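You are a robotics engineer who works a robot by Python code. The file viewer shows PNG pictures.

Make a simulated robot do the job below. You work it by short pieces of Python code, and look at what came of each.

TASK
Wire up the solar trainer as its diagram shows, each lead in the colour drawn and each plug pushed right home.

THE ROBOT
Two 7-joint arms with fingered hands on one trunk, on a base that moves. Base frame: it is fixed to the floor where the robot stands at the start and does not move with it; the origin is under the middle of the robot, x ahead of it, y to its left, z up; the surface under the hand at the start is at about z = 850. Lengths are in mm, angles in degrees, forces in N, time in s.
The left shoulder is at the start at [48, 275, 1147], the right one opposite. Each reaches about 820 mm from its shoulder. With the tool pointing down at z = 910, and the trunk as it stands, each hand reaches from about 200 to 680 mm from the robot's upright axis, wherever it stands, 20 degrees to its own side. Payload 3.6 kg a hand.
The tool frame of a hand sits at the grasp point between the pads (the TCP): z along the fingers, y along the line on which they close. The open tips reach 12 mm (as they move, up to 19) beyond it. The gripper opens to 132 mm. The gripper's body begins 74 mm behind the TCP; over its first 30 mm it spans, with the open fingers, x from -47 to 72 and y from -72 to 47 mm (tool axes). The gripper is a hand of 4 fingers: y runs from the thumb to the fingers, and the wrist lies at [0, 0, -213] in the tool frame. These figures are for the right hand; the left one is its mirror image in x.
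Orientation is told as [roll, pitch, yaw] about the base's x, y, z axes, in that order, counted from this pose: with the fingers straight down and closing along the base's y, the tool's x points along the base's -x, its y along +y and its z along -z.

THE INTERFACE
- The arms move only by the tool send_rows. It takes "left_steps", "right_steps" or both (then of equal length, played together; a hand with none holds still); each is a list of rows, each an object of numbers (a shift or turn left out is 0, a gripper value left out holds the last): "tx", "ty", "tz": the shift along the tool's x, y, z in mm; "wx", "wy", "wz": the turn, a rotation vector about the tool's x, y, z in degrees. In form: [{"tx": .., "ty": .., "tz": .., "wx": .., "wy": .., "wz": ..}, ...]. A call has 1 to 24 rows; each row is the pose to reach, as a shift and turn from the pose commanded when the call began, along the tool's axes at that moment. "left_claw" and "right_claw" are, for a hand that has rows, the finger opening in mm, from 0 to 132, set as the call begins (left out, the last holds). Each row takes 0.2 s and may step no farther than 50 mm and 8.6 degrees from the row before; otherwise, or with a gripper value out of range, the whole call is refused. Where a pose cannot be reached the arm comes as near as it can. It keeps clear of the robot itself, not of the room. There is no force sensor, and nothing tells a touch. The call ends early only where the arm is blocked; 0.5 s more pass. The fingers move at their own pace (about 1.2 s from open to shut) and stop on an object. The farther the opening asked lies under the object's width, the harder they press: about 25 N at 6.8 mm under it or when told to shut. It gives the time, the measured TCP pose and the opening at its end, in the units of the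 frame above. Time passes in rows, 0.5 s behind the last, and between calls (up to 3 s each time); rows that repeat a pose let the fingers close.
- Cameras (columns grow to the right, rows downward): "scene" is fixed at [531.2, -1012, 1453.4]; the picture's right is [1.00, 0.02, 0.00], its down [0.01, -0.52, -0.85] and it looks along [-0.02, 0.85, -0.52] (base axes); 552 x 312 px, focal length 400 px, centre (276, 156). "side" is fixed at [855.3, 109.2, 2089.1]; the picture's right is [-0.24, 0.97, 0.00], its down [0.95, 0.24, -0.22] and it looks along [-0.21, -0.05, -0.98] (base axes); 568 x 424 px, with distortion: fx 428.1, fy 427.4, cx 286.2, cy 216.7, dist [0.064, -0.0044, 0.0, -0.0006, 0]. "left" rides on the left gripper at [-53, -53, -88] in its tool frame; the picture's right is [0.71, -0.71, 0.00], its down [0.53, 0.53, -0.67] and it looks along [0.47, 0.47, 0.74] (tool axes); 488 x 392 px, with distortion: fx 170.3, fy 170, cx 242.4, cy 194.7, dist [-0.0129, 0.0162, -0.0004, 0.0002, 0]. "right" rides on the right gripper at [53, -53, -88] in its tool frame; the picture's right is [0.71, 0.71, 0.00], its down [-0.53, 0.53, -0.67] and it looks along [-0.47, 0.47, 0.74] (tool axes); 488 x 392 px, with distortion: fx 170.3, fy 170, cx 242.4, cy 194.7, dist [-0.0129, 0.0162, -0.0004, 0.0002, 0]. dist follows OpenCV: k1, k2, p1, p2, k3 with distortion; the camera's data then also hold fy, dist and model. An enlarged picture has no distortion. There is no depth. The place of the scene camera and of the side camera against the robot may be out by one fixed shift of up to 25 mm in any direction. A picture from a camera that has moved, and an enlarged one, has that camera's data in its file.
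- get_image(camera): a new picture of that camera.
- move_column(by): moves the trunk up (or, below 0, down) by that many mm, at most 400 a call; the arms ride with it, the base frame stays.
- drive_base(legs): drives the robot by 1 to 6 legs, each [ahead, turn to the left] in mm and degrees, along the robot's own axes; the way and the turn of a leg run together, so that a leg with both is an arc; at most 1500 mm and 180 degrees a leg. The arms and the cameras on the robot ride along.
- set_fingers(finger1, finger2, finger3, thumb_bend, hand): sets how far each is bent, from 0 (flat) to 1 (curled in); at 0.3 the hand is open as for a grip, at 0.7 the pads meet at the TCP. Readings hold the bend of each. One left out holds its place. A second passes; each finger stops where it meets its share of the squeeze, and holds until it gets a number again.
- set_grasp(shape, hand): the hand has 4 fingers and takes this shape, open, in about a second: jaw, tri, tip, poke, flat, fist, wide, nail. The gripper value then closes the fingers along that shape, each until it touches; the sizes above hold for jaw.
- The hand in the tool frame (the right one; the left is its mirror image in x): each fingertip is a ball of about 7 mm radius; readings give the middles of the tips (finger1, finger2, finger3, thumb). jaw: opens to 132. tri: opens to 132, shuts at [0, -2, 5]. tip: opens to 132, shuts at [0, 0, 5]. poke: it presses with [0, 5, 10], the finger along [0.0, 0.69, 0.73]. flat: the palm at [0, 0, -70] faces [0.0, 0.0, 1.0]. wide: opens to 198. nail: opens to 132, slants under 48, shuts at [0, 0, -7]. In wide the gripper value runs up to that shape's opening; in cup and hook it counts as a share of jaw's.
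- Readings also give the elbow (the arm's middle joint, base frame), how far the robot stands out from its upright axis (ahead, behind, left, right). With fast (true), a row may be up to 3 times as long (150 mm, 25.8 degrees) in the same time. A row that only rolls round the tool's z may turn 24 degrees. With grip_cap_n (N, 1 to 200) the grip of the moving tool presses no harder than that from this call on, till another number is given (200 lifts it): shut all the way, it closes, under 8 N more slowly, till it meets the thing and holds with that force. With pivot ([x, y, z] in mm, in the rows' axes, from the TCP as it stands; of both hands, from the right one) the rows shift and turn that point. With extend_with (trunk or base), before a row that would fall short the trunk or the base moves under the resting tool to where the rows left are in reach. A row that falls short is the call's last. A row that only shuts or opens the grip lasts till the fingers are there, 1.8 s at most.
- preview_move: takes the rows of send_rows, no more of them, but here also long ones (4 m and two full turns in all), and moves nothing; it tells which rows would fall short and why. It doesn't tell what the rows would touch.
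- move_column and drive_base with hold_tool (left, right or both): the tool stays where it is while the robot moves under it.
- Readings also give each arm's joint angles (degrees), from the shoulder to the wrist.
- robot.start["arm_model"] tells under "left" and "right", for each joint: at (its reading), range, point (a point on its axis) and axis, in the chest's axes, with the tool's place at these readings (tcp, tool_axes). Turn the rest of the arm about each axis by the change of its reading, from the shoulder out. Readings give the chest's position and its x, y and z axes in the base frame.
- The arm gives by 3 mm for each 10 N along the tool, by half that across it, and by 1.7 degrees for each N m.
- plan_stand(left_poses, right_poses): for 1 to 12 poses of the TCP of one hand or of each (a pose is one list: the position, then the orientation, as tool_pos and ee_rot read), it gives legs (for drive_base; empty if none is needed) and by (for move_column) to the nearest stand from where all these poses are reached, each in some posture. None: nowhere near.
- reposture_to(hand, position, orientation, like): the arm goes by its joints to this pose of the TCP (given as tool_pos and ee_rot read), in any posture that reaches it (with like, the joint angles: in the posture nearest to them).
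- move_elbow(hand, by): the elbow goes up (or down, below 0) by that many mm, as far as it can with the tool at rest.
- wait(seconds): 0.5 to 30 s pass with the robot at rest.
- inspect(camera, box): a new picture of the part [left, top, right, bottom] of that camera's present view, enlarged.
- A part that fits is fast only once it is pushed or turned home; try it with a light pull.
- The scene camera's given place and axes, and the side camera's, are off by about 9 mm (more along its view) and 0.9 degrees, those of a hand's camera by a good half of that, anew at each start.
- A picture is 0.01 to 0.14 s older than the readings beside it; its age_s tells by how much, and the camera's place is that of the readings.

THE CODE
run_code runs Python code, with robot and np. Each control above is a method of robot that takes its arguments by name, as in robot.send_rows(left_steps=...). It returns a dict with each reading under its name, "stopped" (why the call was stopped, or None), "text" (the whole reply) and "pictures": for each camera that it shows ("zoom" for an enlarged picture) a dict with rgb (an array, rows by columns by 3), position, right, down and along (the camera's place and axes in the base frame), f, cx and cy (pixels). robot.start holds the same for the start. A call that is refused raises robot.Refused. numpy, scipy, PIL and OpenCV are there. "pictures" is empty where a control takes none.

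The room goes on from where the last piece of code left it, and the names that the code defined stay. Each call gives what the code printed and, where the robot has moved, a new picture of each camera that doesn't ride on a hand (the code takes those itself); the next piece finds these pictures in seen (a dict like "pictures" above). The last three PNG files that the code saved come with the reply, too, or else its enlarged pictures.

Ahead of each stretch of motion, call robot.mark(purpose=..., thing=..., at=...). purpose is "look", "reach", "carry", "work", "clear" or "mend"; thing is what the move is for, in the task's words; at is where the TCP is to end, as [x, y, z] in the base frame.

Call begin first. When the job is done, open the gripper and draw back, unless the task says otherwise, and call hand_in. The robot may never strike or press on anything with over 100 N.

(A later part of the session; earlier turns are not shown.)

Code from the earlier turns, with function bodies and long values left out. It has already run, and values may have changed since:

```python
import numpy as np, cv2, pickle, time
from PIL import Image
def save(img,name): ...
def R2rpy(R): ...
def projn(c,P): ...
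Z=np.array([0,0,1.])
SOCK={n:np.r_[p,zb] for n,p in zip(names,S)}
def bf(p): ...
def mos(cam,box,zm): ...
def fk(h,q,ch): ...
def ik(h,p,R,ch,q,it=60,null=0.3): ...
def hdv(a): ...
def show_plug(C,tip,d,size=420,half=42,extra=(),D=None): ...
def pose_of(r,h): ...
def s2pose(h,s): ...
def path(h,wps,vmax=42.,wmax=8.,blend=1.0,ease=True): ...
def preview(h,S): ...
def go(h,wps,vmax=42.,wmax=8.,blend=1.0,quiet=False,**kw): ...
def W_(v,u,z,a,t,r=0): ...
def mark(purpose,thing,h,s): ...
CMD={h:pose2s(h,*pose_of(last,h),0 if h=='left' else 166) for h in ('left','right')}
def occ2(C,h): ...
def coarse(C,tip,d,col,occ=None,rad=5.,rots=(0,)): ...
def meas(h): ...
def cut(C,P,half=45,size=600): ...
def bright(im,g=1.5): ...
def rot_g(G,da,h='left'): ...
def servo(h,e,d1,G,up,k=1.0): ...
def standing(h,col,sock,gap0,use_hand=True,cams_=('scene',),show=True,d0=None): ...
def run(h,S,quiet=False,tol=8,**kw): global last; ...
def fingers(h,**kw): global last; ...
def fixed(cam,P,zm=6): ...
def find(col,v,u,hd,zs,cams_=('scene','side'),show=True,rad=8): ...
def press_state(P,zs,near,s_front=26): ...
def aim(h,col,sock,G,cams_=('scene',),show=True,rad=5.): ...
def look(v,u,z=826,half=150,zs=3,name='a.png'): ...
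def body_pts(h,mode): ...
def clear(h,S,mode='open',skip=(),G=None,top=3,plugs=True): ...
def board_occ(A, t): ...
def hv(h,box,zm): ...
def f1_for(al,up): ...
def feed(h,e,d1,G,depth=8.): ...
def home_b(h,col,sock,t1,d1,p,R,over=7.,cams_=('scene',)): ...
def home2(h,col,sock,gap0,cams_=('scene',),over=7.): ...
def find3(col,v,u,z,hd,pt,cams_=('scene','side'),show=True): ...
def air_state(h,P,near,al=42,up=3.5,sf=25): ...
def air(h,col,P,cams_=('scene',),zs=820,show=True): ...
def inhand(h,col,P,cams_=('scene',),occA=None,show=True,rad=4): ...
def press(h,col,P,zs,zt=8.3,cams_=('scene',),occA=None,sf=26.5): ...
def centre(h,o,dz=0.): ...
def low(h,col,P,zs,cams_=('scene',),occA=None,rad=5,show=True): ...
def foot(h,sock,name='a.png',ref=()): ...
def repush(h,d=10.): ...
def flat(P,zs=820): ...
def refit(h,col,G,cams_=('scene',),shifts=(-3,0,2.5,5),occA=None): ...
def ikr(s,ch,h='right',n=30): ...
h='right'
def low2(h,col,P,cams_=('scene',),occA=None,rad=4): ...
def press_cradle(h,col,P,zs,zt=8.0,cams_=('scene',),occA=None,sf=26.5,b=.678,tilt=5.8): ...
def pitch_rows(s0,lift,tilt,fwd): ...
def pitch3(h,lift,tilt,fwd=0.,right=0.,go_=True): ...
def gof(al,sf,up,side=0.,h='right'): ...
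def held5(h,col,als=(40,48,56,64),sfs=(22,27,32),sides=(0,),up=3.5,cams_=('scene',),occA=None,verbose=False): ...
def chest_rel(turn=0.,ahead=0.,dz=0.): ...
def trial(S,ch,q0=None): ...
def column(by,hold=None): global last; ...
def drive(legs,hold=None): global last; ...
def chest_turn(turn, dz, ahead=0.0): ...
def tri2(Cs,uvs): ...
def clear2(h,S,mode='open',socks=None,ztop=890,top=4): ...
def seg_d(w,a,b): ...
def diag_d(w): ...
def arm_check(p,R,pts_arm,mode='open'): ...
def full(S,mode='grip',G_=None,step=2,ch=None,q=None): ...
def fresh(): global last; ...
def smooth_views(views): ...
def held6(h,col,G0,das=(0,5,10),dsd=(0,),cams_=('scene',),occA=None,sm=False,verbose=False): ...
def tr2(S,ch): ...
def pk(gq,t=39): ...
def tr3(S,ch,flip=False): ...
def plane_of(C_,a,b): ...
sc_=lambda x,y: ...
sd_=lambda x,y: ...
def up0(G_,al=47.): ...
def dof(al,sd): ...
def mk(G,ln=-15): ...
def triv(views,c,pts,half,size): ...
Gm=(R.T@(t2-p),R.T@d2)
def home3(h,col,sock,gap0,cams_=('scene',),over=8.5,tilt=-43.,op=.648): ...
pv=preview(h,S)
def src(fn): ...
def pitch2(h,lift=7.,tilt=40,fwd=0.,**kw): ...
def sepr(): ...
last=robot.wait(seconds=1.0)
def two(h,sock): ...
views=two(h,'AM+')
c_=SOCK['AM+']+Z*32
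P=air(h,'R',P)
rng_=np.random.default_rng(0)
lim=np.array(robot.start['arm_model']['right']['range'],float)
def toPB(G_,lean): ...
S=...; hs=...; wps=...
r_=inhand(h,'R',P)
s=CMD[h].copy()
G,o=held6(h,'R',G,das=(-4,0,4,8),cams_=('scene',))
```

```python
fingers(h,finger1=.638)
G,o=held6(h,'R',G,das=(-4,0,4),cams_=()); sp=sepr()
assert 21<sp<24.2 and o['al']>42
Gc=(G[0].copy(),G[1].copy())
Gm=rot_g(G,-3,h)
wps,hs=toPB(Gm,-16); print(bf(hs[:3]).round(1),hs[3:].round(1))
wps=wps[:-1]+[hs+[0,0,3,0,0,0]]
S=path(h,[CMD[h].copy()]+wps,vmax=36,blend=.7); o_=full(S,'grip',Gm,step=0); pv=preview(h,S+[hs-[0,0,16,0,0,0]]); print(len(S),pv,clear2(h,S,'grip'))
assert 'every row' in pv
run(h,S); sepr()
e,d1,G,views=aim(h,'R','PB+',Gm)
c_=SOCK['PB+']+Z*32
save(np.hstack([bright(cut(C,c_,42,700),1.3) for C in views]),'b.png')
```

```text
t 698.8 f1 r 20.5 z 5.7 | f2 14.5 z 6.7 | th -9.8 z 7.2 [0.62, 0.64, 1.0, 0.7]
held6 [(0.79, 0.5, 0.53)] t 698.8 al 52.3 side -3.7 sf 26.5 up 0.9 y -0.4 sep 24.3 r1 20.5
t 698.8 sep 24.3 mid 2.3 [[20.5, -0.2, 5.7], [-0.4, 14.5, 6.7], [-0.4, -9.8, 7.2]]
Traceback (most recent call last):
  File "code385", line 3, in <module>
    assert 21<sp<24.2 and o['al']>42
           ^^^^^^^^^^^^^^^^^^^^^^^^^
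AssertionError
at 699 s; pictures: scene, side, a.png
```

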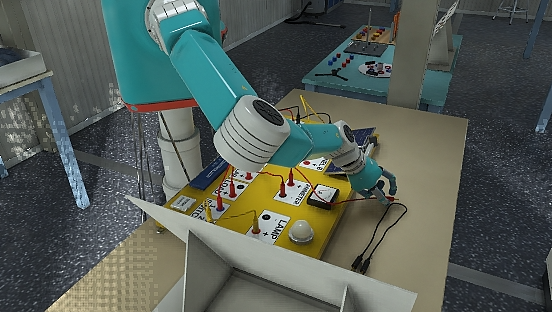

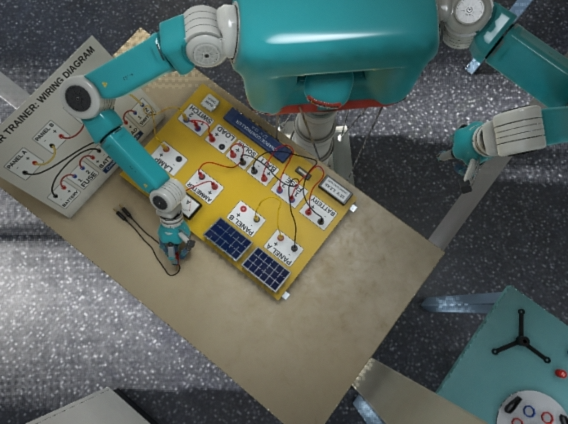

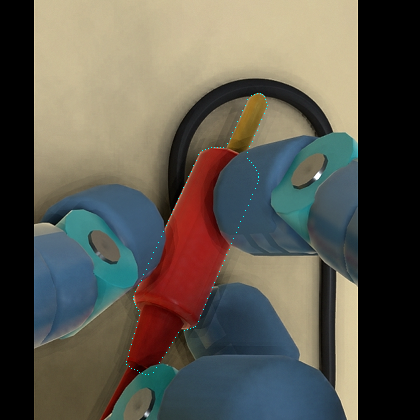

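```python
p,R=pose_of(last,h); t=p+R@G[0]; d=R@G[1]
B=hv(h,[203,110,301,222],6); A=fixed('scene',t-d*30); A2=fixed('side',t-d*30)
tips=np.array(last[h+'_fingertips']); ims=[]
for C in (B,A,A2):
    C=dict(C); im=C['rgb'].copy()
    for k in (0,1,3):
        w=p+R@tips[k]; uv=projn(C,w); rr=7*C['f']/((w-C['position'])@C['along']); cv2.circle(im,(int(round(uv[0])),int(round(uv[1]))),int(round(rr)),(0,255,0),1)
    C['rgb']=im; ims.append(bright(show_plug(C,t,d,size=560,half=38),1.2))
save(np.hstack(ims),'a.png')
```

```text
at 699 s; pictures: a.png
```

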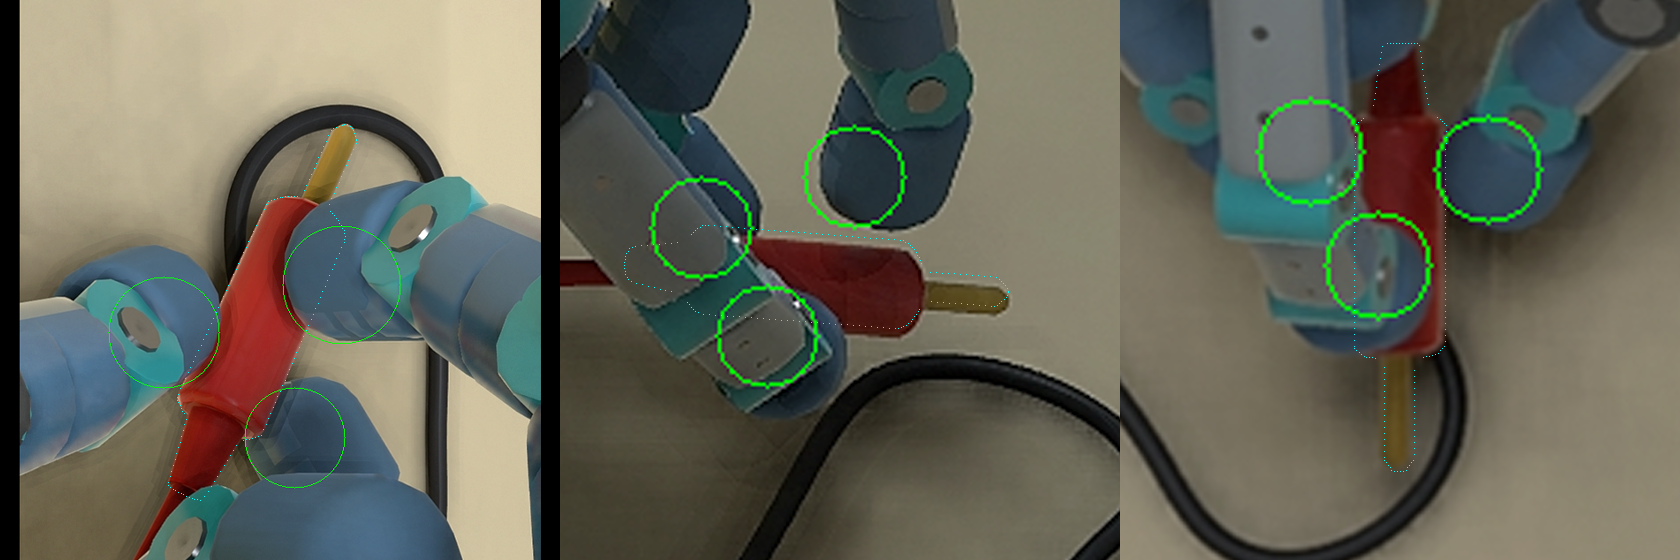

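```python
fingers(h,finger2=.688,thumb_bend=.688)
G,o=held6(h,'R',G,das=(-4,0,4),cams_=()); sp=sepr()
assert 21<sp<24.6 and o['al']>42 and abs(o['up'])<3
Gm=rot_g(G,-3,h)
wps,hs=toPB(Gm,-16); print(bf(hs[:3]).round(1),hs[3:].round(1))
wps=wps[:-1]+[hs+[0,0,3,0,0,0]]
S=path(h,[CMD[h].copy()]+wps,vmax=36,blend=.7); o_=full(S,'grip',Gm,step=0); pv=preview(h,S+[hs-[0,0,16,0,0,0]]); print(len(S),pv,clear2(h,S,'grip'))
assert 'every row' in pv
run(h,S); sepr()
e,d1,G,views=aim(h,'R','PB+',Gm)
c_=SOCK['PB+']+Z*32
save(np.hstack([bright(cut(C,c_,42,700),1.3) for C in views]),'b.png')
```

```text
t 700.0 f1 r 18.1 z 6.3 | f2 12.1 z 5.9 | th -9.8 z 7.2 [0.63, 0.67, 1.0, 0.7]
held6 [(0.67, 0.5, 0.58)] t 700.0 al 49.0 side -0.7 sf 25.8 up 0.3 y 0.3 sep 21.9 r1 18.1
t 700.0 sep 21.9 mid 1.1 [[18.1, -0.2, 6.3], [0.1, 12.1, 5.9], [-0.4, -9.8, 7.2]]
[591.  186.5 900.5] [-16.  -44.   -0.7]
rows 17 max err 0.0 min margin 8
min loop/diag [139.  90.] [(11.0, 'board', 15, 'pin'), (25.5, 'pan0', 15, 'c1'), (25.6, 'PB-', 15, 'c11')]
17 every row is in reach [(22.9, 'PB- cable', 'c10'), (30.2, 'PB-', 'c11'), (61.5, 'AM+ cable', 'c3'), (71.2, 'AM+', 'c3')]
t 703.9 at [591.1 187.2 902.9] [-15.9 -44.   -0.8] err [ 0.1  0.6 -0.5] q [ 45  70 -69 102 121 -66 173]
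t 703.9 sep 21.2 mid 1.5 [[18.1, -0.2, 6.3], [0.1, 12.1, 5.9], [0.1, -9.1, 7.5]]
t 703.9 pnp [-0.2  0.8 -0.4] 11 | tip-socket [-2.33  1.46 11.09] lean [-3.9  1.5] [(0.95, 0.5, 0.59), (0.95, 0.36, 0.19)] | in hand [27.2  0.6 38.7] shift [-2.  -0.3  2.2] off [ 0.2 -0.1 -0.2]
at 704 s; pictures: scene, side, a.png, b.png
```

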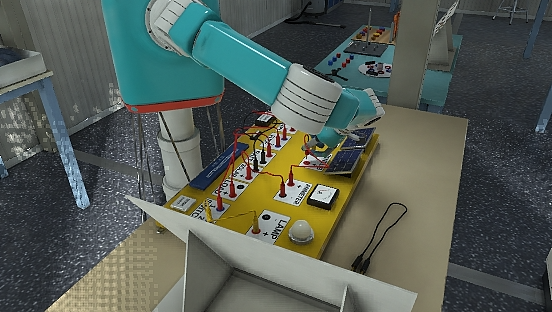

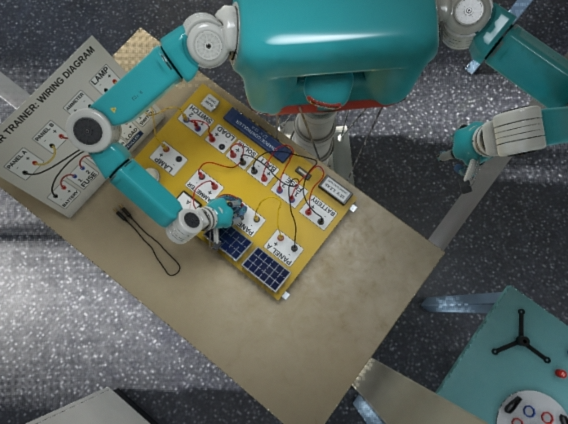

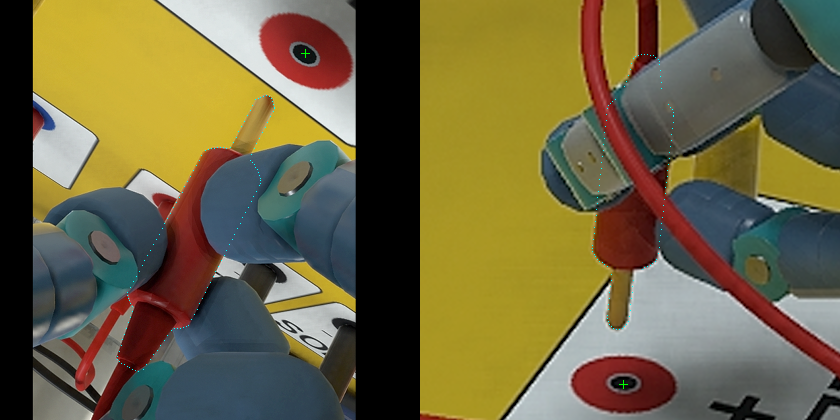

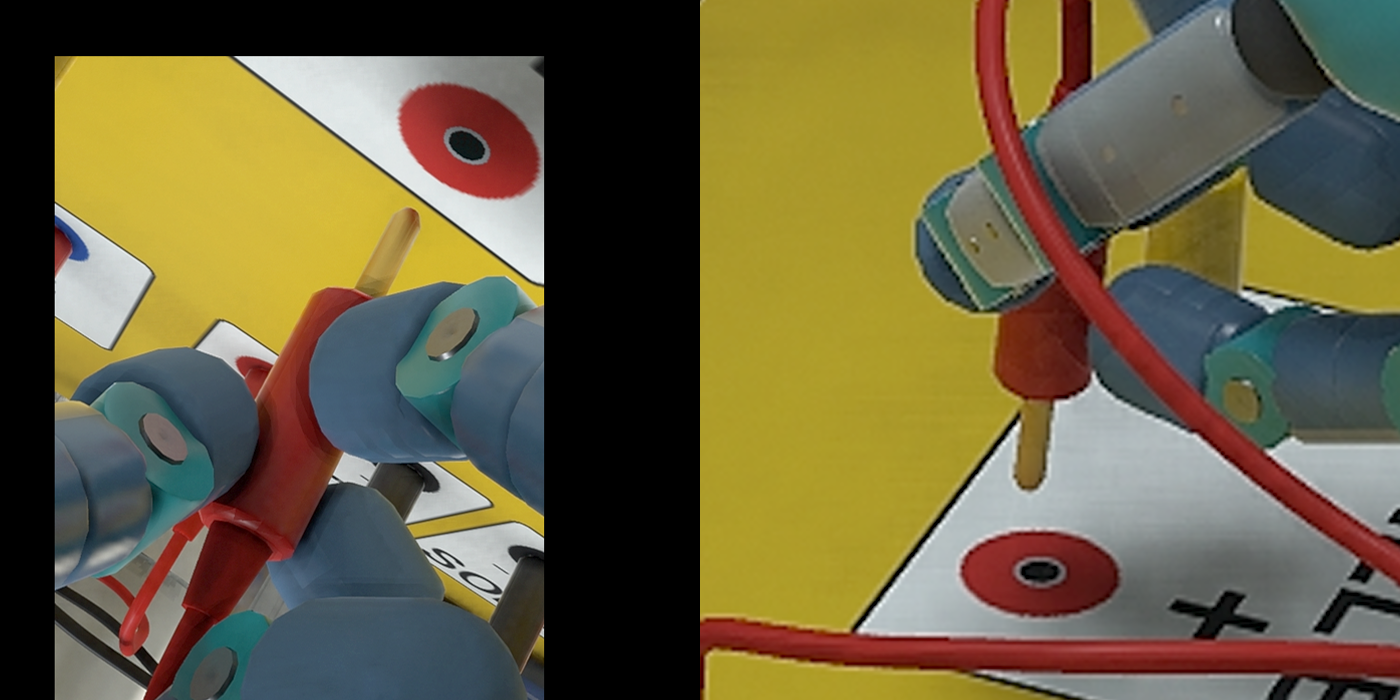

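```python
tp,r1=triv(views,c_,[(414,210),(328,490)],42,700); sk,r3=triv(views,c_,[(467,146),(339,572)],42,700)
print(bf(tp-sk),r1,r3,bf(e))
e2=(e+(tp-sk))/2; assert np.linalg.norm(e2-e)<.8
s1=servo(h,e2,d1,G,3.5); lo=s1-[0,0,11,0,0,0]; print(s1[3:],clear(h,[lo],'grip',top=3),clear2(h,[lo],'open'))
pv=preview(h,[s1,lo,lo+[0,0,14,0,-3,0]]); print(pv); assert 'every row' in pv
mark('work','red plug into panel B +',h,lo)
feed(h,e2,d1,G,depth=7.5); sepr()
t1,d1,gap,_=standing(h,'R','PB+',10.5)
```

```text
[-2.35  1.38 10.31] [0.12, 0.12] [0.02, 0.02] [-2.33  1.46 11.09]
[-16.07 -39.9   -1.16] [(12.2, 'pan0', 0, 'c0'), (14.8, 'board', 0, 'c2'), (18.7, 'PB-', 0, 'c10')] [(16.8, 'PB-', 'c11'), (18.2, 'PB- cable', 'c10'), (54.7, 'AM+ cable', 'c3'), (58.9, 'AM+', 'c3')]
every row is in reach
t 705.6 at [593.  188.8 885.8] [-15.9 -39.7  -1.1] err [2.6 2.5 0.4] q [ 55  70 -84 103 122 -58 172]
t 705.6 sep 21.5 mid 1.3 [[18.1, -0.2, 6.3], [0.1, 12.1, 5.9], [0.5, -9.4, 6.0]]
t 705.6 PB+ gap 10.87 lean [2.09 0.97] [(0.24, 0.49, 0.56), (0.33, 0.33, 0.0)] pinch rel. socket [ 1.53  1.84 36.87]
at 706 s; pictures: scene, side, a.png
```

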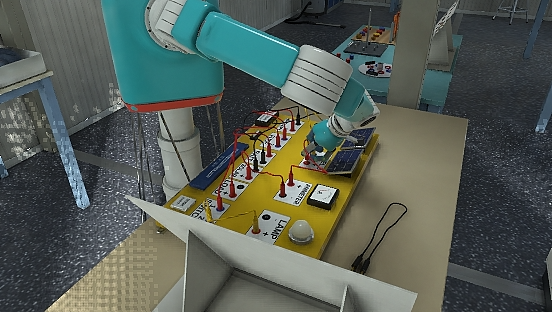

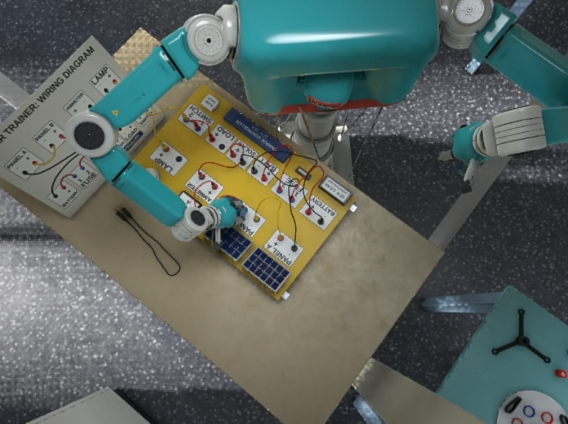

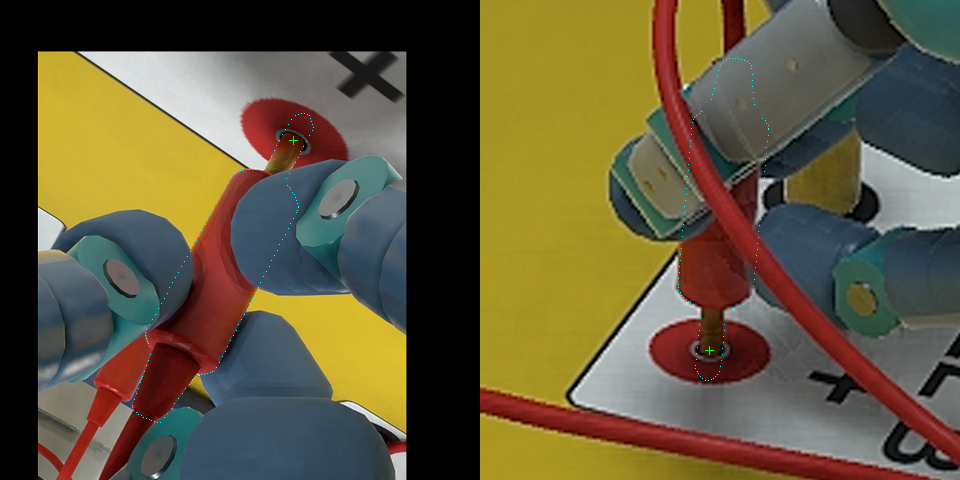

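```python
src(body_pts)
m_=meas(h)
for md in ('grip','cradle','open'): print(md,clear(h,[m_],md,top=3),clear(h,[m_+[0,0,3,0,0,0]],md,top=2))
```

```text
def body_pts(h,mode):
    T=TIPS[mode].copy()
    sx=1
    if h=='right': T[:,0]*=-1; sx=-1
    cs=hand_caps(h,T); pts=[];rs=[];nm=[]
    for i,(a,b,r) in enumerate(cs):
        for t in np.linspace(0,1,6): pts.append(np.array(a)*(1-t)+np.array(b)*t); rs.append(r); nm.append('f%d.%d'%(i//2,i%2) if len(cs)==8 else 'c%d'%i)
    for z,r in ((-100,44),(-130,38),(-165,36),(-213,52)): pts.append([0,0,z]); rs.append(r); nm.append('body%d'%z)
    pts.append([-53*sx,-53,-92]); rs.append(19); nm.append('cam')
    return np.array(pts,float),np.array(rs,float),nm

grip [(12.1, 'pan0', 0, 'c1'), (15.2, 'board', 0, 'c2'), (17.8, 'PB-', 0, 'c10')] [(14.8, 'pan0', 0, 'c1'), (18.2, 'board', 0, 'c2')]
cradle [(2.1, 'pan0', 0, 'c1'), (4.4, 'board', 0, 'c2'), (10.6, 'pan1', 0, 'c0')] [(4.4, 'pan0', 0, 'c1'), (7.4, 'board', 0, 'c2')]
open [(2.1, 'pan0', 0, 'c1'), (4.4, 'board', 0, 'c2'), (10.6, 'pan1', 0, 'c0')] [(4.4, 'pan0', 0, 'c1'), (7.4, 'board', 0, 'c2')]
at 706 s; pictures: none, as the robot has not moved
```

```python
gap=home3(h,'R','PB+',gap,over=8.5,tilt=-41,op=.648)
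foot(h,'PB+','b.png',ref=('AM+',))
```

```text
t 706.6 f1 r 30.2 z 5.0 | f2 16.1 z 7.0 | th -17.1 z 4.9 [0.56, 0.64, 1.0, 0.64]
t 706.6 PB+ gap 10.93 lean [ 2.81 -2.96] [(0.24, 0.88, 0.35), (0.35, 0.45, 0.0)] pinch rel. socket [ 1.38  1.93 35.57]
t 707.5 PB+ gap 10.99 lean [ 2.21 -6.01] [(0.23, 0.76, 0.76), (0.16, 0.77, 0.0)] pinch rel. socket [ 0.99 -2.41 50.77]
tips off the shoulder place [-1.05  3.17  1.23]
t 709.3 f1 r 30.2 z 5.0 | f2 8.0 z 6.1 | th -7.8 z 5.2 [0.56, 0.69, 1.0, 0.69]
t 711.6 at [589.8 186.1 887.8] [-15.9 -40.1  -0.1] err [ 0.3  1.1 -0.1] q [ 55  71 -85 104 123 -56 171]
t 711.6 PB+ gap 0.17 lean [-0.41  0.04] [(0.0, 0.6, 0.4), (0.14, 0.57, 0.0)] pinch rel. socket [ 0.5  -0.33 38.27]
at 712 s; pictures: scene, side, a.png, b.png
```

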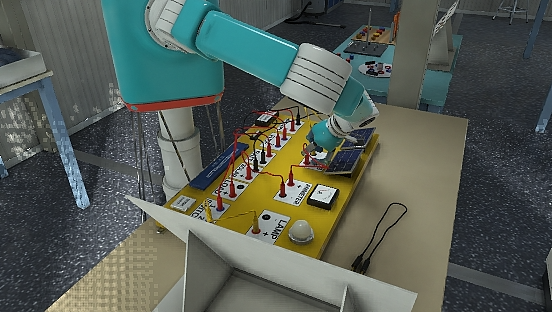

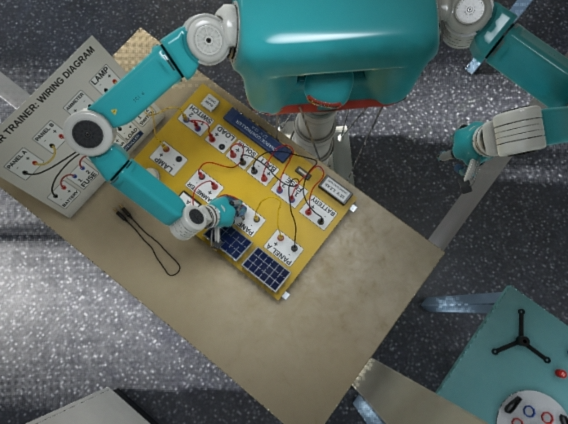

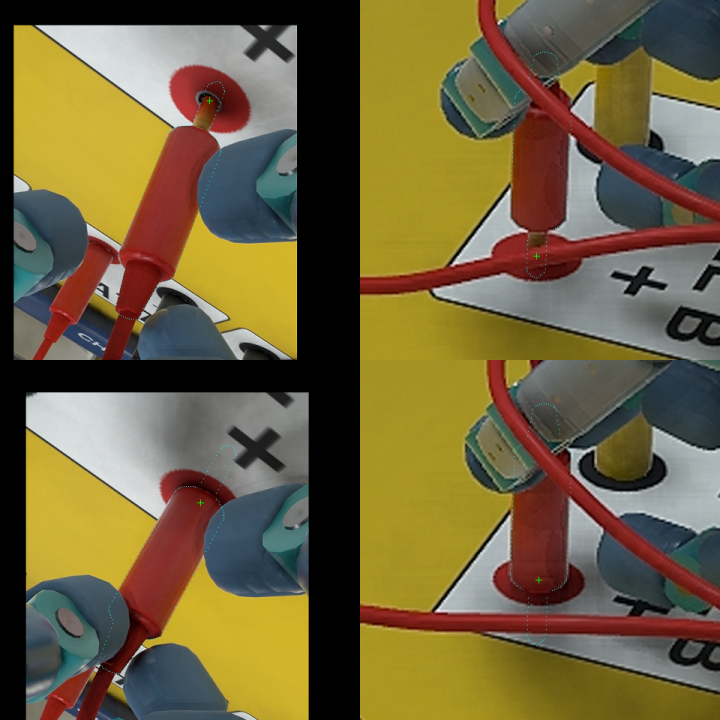

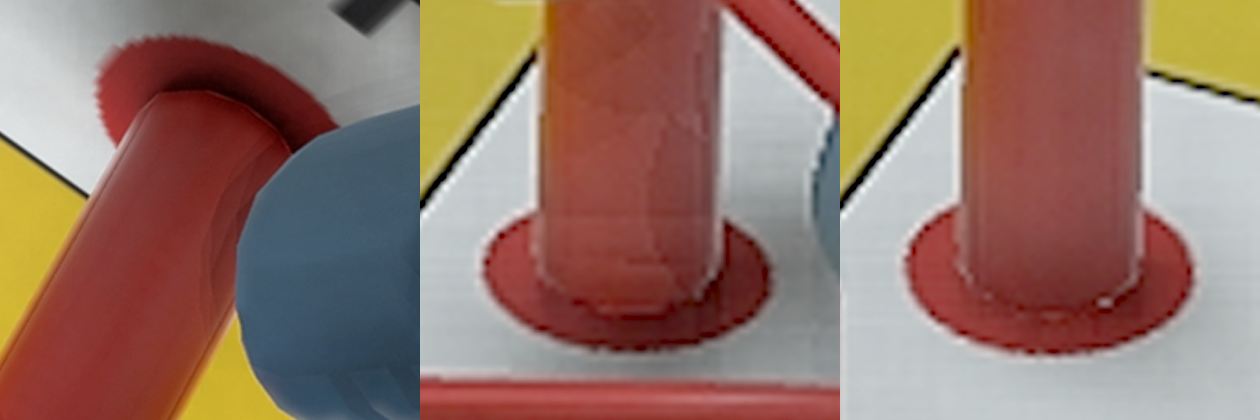

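```python
look(830,10,826,170,4,'a.png')
Ka=find3('K',797,-118,826,-102,0); ia=np.array(Image.open('b.png'))
Kb=find3('K',816,-124,826,-100,0); save(np.vstack([ia,np.array(Image.open('b.png'))]),'b.png')
```

```text
found tip [ 805.45 -114.84  826.51] heading -98.4 pitch 2.3 [(0.8, 0.4, 0.3), (0.59, 0.73, 0.28)] axis at 42 [811.56 -73.32 824.84]
found tip [ 825.14 -123.13  826.65] heading -93.7 pitch 0.9 [(0.08, 0.82, 0.85), (1.0, 1.0, 0.82)] axis at 42 [827.86 -81.22 826.01]
at 712 s; pictures: a.png, b.png
```

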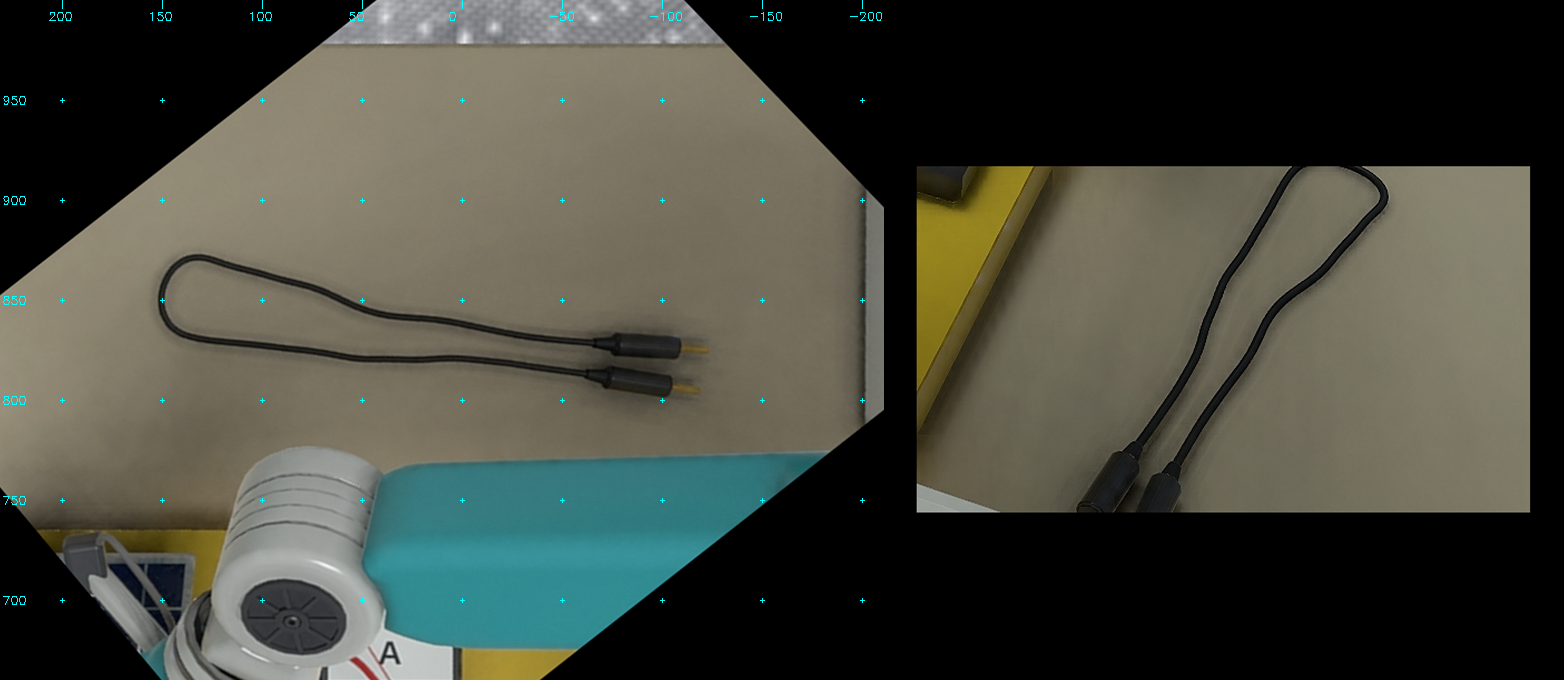

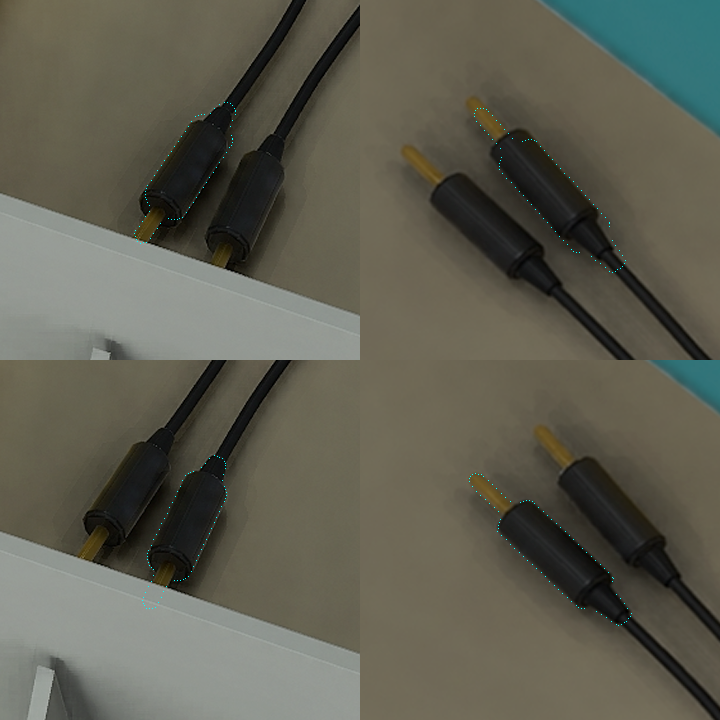

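```python
Ka=find('K',805,-118,-99.5,820,cams_=('side',)); print(bf(Ka[0]))
Pa=flat(Ka,820); g=press_state(Pa,820,-100); print(bf(g[:3]),g[3:])
ch0=chest_rel()
def best_ik(s,sign=1,n=30):
    sols=[]
    for k in range(n):
        q0=lim[:,0]+(lim[:,1]-lim[:,0])*rng_.uniform(.1,.9,7); r=ik(h,*s2pose(h,s),ch0,q0,it=80)
        if r[1]<.5 and r[0][5]*sign>0: sols.append((min((r[0]-lim[:,0]).min(),(lim[:,1]-r[0]).min()),r[0]))
    sols.sort(key=lambda a:-a[0]); return sols
g2=g.copy(); g2[2]+=5; g2[4]=40
for nm_,s in (('press',g),('pitch',g2),('above',W_(812,-60,950,-99,10))):
    so=best_ik(s); print(nm_,[(round(m),q.round().astype(int).tolist()) for m,q in so[:2]],clear(h,[s],'open',skip=('table',),top=2))
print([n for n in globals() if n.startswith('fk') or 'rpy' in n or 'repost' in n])
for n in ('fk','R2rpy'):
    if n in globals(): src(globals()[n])
```

```text
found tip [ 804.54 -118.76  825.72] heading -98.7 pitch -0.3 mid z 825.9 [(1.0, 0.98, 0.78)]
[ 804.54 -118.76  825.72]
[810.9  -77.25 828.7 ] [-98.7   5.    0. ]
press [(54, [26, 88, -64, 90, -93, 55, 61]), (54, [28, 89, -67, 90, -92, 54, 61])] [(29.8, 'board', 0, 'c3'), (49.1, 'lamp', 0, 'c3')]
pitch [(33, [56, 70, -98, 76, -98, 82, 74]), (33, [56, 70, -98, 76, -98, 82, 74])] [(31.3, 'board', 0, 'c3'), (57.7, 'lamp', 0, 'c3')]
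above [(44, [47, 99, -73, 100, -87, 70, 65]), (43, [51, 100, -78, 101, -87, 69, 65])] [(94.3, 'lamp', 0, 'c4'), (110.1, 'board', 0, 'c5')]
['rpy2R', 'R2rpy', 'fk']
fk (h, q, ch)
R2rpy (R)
at 712 s; pictures: b.png
```

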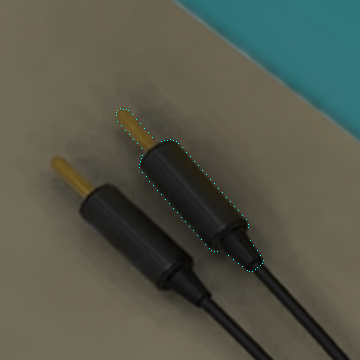

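```python
qn=np.array(last[h+'_joint angles']); r=fk(h,qn,ch0); print(type(r),len(r),[np.shape(x) for x in r])
s0=CMD[h].copy()
b1=s0.copy(); b1[:3]+=hdv(s0[3])*16+Z*20
b2=s0.copy(); b2[:3]+=hdv(s0[3])*42+Z*52; b2[4]+=3
b3=W_(690,150,1010,-12,-25)
Sb=path(h,[s0,b1,b2,b3],vmax=36,blend=.7); o_=full(Sb,'open',None,step=1); print(preview(h,Sb),clear2(h,Sb[1:],'open'))
qa=o_[-1][0]
sE=W_(811,-70,930,-98.7,12)
so=best_ik(sE); qb=so[0][1]; print(qb.round())
for t in np.linspace(0,1,11):
    q=qa*(1-t)+qb*t; r=fk(h,q,ch0); p_,R_=r[0],r[1]
    pts,rs,nm=body_pts(h,'open'); w=bf(p_+pts@R_.T)
    print(round(t,1),bf(p_).round(),bf(R_[:,2]).round(2),'low',(w[:,2]-rs).min().round(),'diag',(diag_d(w)-rs).min().round())
```

```text
<class 'tuple'> 4 [(3,), (3, 3), (7, 3), (7, 3)]
rows 6 max err 0.0 min margin 4
[600 182 901] [-16. -40.] [ 61  72 -91 103 127 -56 168] 0.0 [193. 237.] [ 703  -95 1231]
[620 176 927] [-16. -38.] [ 68  76 -96 104 130 -57 166] 0.0 [200. 249.] [ 704  -98 1260]
[641 169 953] [-15. -35.] [  75   78 -100  104  131  -59  166] 0.0 [207. 261.] [ 701 -101 1287]
[662 161 978] [-14. -30.] [  81   81 -103  105  130  -62  166] 0.0 [216. 272.] [ 697 -106 1310]
[ 681  153 1000] [-13. -27.] [  87   83 -105  105  128  -65  166] 0.0 [227. 280.] [ 692 -111 1328]
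[ 690  150 1010] [-12. -25.] [  90   83 -107  104  128  -66  166] 0.0 [233. 285.] [ 690 -113 1336]
[ 690  150 1010] [-12. -25.] [  90   83 -107  104  128  -66  166] 0.0 [233. 285.] [ 690 -113 1336]
min loop/diag [193. 237.] [(28.8, 'pan1', 0, 'c1'), (31.1, 'pan0', 0, 'c2'), (34.8, 'pan2', 0, 'c1')]
every row is in reach [(28.0, 'PB+ cable', 'c11'), (44.2, 'PB+', 'c11'), (47.8, 'PB- cable', 'c11'), (58.6, 'PB-', 'c11')]
[ 52.  98. -83.  99. -88.  67.  65.]
0.0 [ 692.  150. 1015.] [-0.41  0.09 -0.91] low 987.0 diag 369.0
0.1 [776. 158. 990.] [-0.05  0.19 -0.98] low 974.0 diag 358.0
0.2 [847. 173. 996.] [ 0.26  0.33 -0.91] low 981.0 diag 373.0
0.3 [ 891.  195. 1022.] [ 0.44  0.5  -0.75] low 1010.0 diag 380.0
0.4 [ 900.  216. 1049.] [ 0.46  0.67 -0.58] low 1033.0 diag 363.0
0.5 [ 879.  228. 1062.] [ 0.34  0.8  -0.49] low 1038.0 diag 346.0
0.6 [ 841.  221. 1050.] [ 0.15  0.84 -0.52] low 1021.0 diag 329.0
0.7 [ 803.  186. 1016.] [-0.04  0.76 -0.65] low 990.0 diag 312.0
0.8 [782. 121. 973.] [-0.15  0.53 -0.83] low 953.0 diag 259.0
0.9 [785.  32. 940.] [-0.15  0.19 -0.97] low 924.0 diag 203.0
1.0 [811. -69. 935.] [-0.03 -0.21 -0.98] low 923.0 diag 134.0
at 712 s; pictures: scene, side
```

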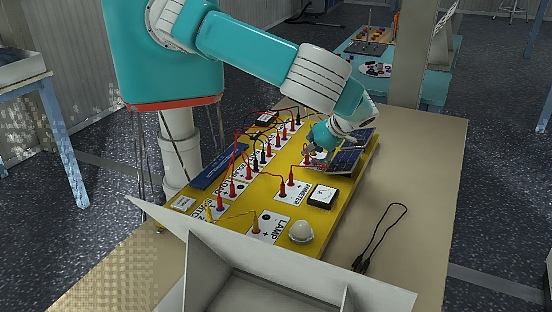

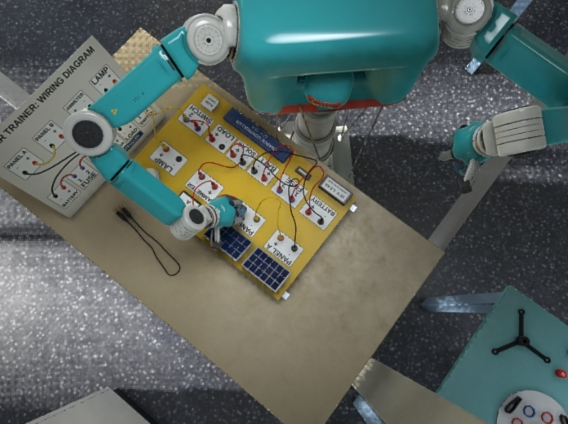

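```python
b3=W_(700,155,985,-15,-24); b4=W_(765,140,990,-15,-8)
Sb=path(h,[s0,b1,b2,b3,b4],vmax=36,blend=.7); o_=full(Sb,'open',None,step=2); pv=preview(h,Sb); print(pv); assert 'every row' in pv
mark('clear','red plug in panel B +',h,b2)
fingers(h,finger1=.53,finger2=.65,thumb_bend=.65)
run(h,Sb)
save(bright(mos('scene',[250,110,400,230],5)['rgb'],1.3),'a.png')
qa=np.array(last[h+'_joint angles'])
for t in np.linspace(0,1,11):
    q=qa*(1-t)+qb*t; r=fk(h,q,ch0); p_,R_=r[0],r[1]
    pts,rs,nm=body_pts(h,'open'); w=bf(p_+pts@R_.T)
    print(round(t,1),bf(p_).round(),bf(R_[:,2]).round(2),'low',(w[:,2]-rs).min().round(),'diag',(diag_d(w)-rs).min().round())
```

```text
rows 8 max err 0.0 min margin 0
[599 182 901] [-16. -40.] [ 61  72 -91 103 127 -55 168] 0.0 [193. 237.] [ 704  -94 1231]
[642 170 947] [-16. -35.] [  74   78 -100  104  131  -59  166] 0.0 [209. 261.] [ 702 -100 1284]
[697 156 980] [-15. -24.] [  86   81 -107  102  126  -62  167] 0.0 [237. 282.] [ 696 -104 1322]
[753 143 989] [-15. -11.] [  93   82 -112  101  115  -61  172] 0.0 [274. 296.] [ 692 -102 1341]
[765 140 990] [-15.  -8.] [  98   81 -119  101  115  -59  172] 0.0 [282. 309.] [ 690  -95 1352]
min loop/diag [193. 237.] [(27.3, 'pan1', 0, 'c1'), (29.4, 'pan0', 0, 'c2'), (33.9, 'pan2', 0, 'c1')]
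every row is in reach
t 712.8 f1 r 34.5 z 5.2 | f2 13.6 z 5.0 | th -14.9 z 5.1 [0.53, 0.66, 1.0, 0.65]
t 714.9 at [765.9 141.  989.5] [-15.   -7.9   0.3] err [ 0.9  1.  -0.5] q [  97   82 -117  101  114  -60  173]
0.0 [ 764.  140. 1000.] [-0.13  0.04 -0.99] low 983.0 diag 356.0
0.1 [835. 155. 994.] [ 0.18  0.17 -0.97] low 979.0 diag 358.0
0.2 [ 886.  178. 1009.] [ 0.4   0.34 -0.85] low 995.0 diag 384.0
0.3 [ 909.  203. 1033.] [ 0.49  0.53 -0.69] low 1020.0 diag 381.0
0.4 [ 903.  223. 1052.] [ 0.45  0.7  -0.56] low 1035.0 diag 363.0
0.5 [ 875.  231. 1056.] [ 0.3   0.81 -0.51] low 1031.0 diag 346.0
0.6 [ 836.  217. 1038.] [ 0.11  0.82 -0.56] low 1011.0 diag 328.0
0.7 [ 802.  178. 1004.] [-0.06  0.72 -0.69] low 980.0 diag 311.0
0.8 [783. 113. 966.] [-0.16  0.49 -0.86] low 946.0 diag 252.0
0.9 [787.  27. 938.] [-0.14  0.16 -0.98] low 922.0 diag 201.0
1.0 [811. -69. 935.] [-0.03 -0.21 -0.98] low 923.0 diag 134.0
at 715 s; pictures: scene, side, a.png
```

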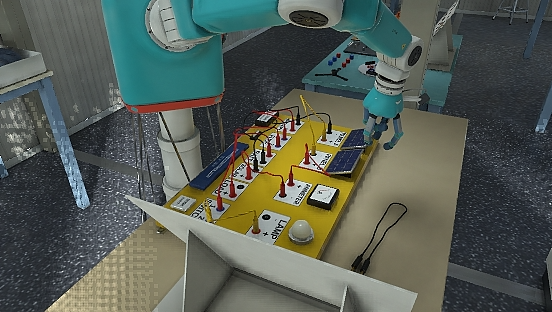

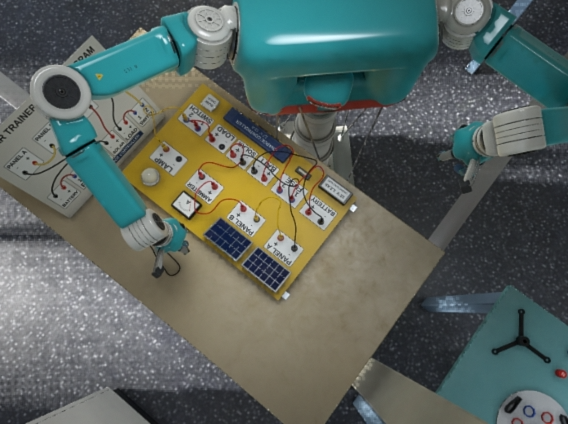

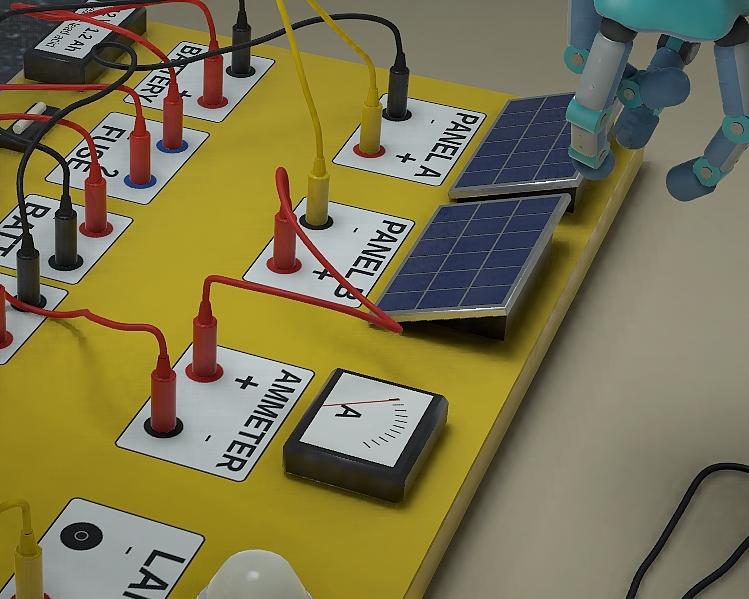

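```python
rt=hdv(g[3]-90)
sE=g.copy(); sE[:3]+=rt*8.5; sE[2]=915; sE[4]=12
p_,R_=s2pose(h,sE); qb=ik(h,p_,R_,ch0,qb,it=60)[0]; print(qb.round(),R2rpy(R_))
mark('reach','black lead (lamp - to load -)',h,g)
last=robot.reposture_to(hand=h,position=[float(x) for x in p_],orientation=[float(x) for x in R2rpy(R_)],like=[float(x) for x in qb])
print(last['stopped'],last['clock'],last[h+'_joint angles'])
CMD[h]=sE.copy(); m_=meas(h); print(bf(m_[:3]),m_[3:],bf(sE[:3]),sE[3:])
```

```text
[ 46.  98. -79. 100. -90.  66.  67.] [ 0.   12.   57.16]
None 720.0 [47.3, 98.7, -78.8, 101.1, -89.5, 66.2, 66.1]
[802.78 -75.95 915.52] [-98.53  12.1   -0.29] [802.5  -75.96 915.  ] [-98.7  12.    0. ]
at 720 s; pictures: scene, side
```

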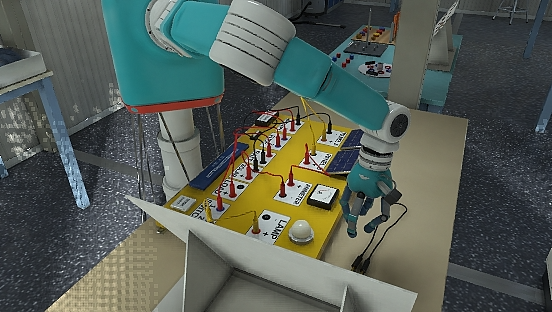

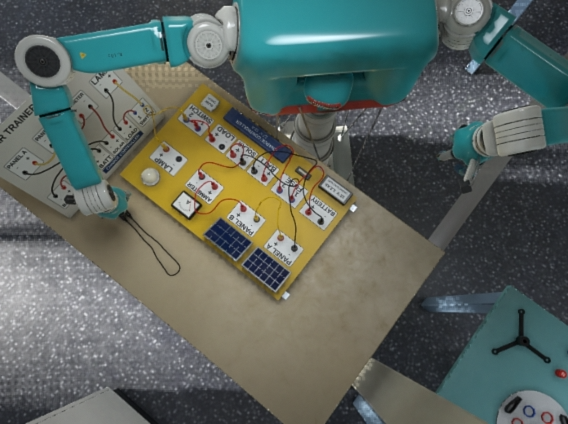

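```python
fingers(h,finger1=.512,finger2=.645,thumb_bend=.645)
a=sE.copy(); a[2]=847; a[4]=11
go(h,[a],vmax=30)
Pa=low(h,'K',Pa,820,cams_=()); i0=np.array(Image.open('a.png'))
Pb_=flat(Kb,820)
B=hv(h,[150,90,300,240],4)
t0,d0=coarse(B,Pb_[0],Pb_[1],'K',occ2(B,h),rad=3,rots=(-3,0,3))
im=show_plug(B,*Pa,size=600,half=55); im2=show_plug(B,*Pb_,size=600,half=55)
save(bright(np.hstack([im,im2]),1.6),'b.png')
print(bf(Pa[0]),bf(Pb_[0]),bf(t0))
```

```text
t 721.0 f1 r 37.5 z 4.5 | f2 17.2 z 5.4 | th -16.5 z 4.4 [0.51, 0.64, 1.0, 0.63]
t 722.1 at [802.4 -77.6 846.7] [-98.6  11.5  -0.1] err [-0.1 -1.7 -0.3] q [ 42  91 -81  95 -94  59  68]
low [(0.48, 0.15, 0.0)] moved [-0.3  0.1  0. ] t 722.1 al 11.5 side 4.4 sf 23.8 up -21.2 y -11.3 sep 33.7 r1 37.5
   pin y at finger 1: -8.4
[ 804.21 -118.65  826.01] [ 825.14 -123.13  826.  ] [ 825.9  -122.55  825.88]
at 722 s; pictures: scene, side, a.png, b.png
```

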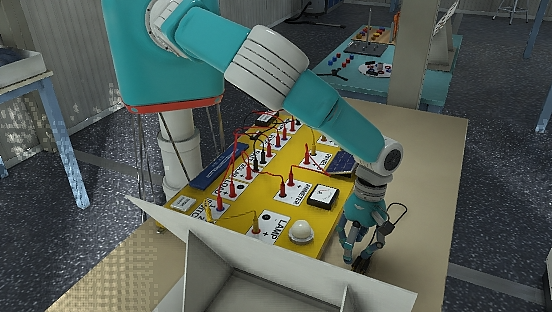

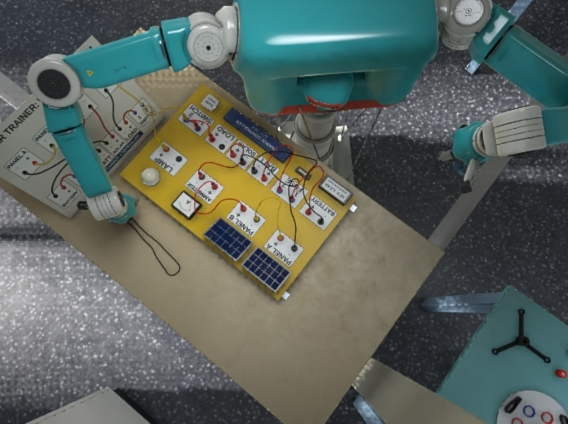

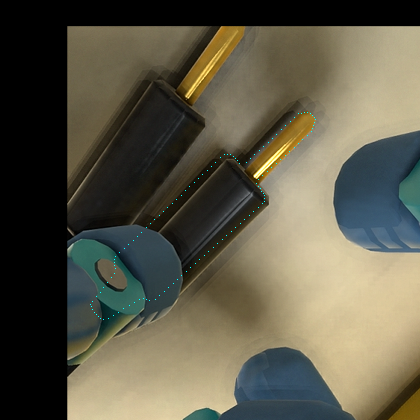

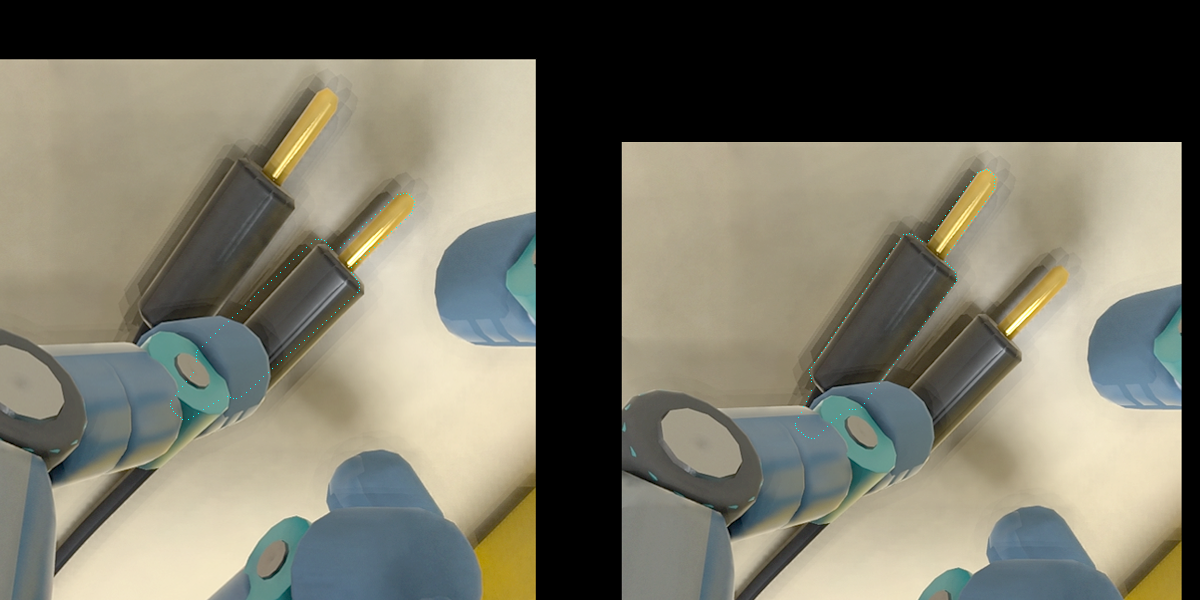

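```python
Pa=flat(Ka,820); g=press_state(Pa,820,-100); fw=hdv(g[3]); rt=hdv(g[3]-90)
err=CMD[h]-meas(h)
def st(f,r,z,t): 
    s=g.copy(); s[:3]+=fw*f+rt*r; s[:2]+=err[:2]*.5; s[2]=z; s[4]=t; return s
S=[st(-8,8.7,844,15),st(-16,9,839,19),st(-19,9,833,20),st(-19,8.5,829,20),st(-19,3,828.7,20),st(-18,-3,828.7,20),st(-14,-4.5,828.8,20),st(-7,-2.5,829.2,18),st(-1.5,-.7,829.6,14.5),st(0,0,829.8,12.5)]
print(preview(h,S),clear(h,S,'open',skip=('table',),top=2))
mark('reach','black lead (lamp - to load -)',h,g)
run(h,S)
B=hv(h,[170,90,310,240],4)
A2=fixed('side',Pa[0]-Pa[1]*26); A=fixed('scene',Pa[0]-Pa[1]*26)
save(bright(np.hstack([show_plug(C,*Pa,size=560,half=50) for C in (B,A,A2)]),1.6),'a.png')
```

```text
every row is in reach [(25.4, 'board', 3, 'c3'), (47.1, 'lamp', 0, 'c3')]
t 724.6 at [810.9 -76.4 830.3] [-98.6  12.5   0.2] err [-0.1 -0.   0.5] q [ 41  88 -80  91 -95  59  67]
at 725 s; pictures: scene, side, a.png
```

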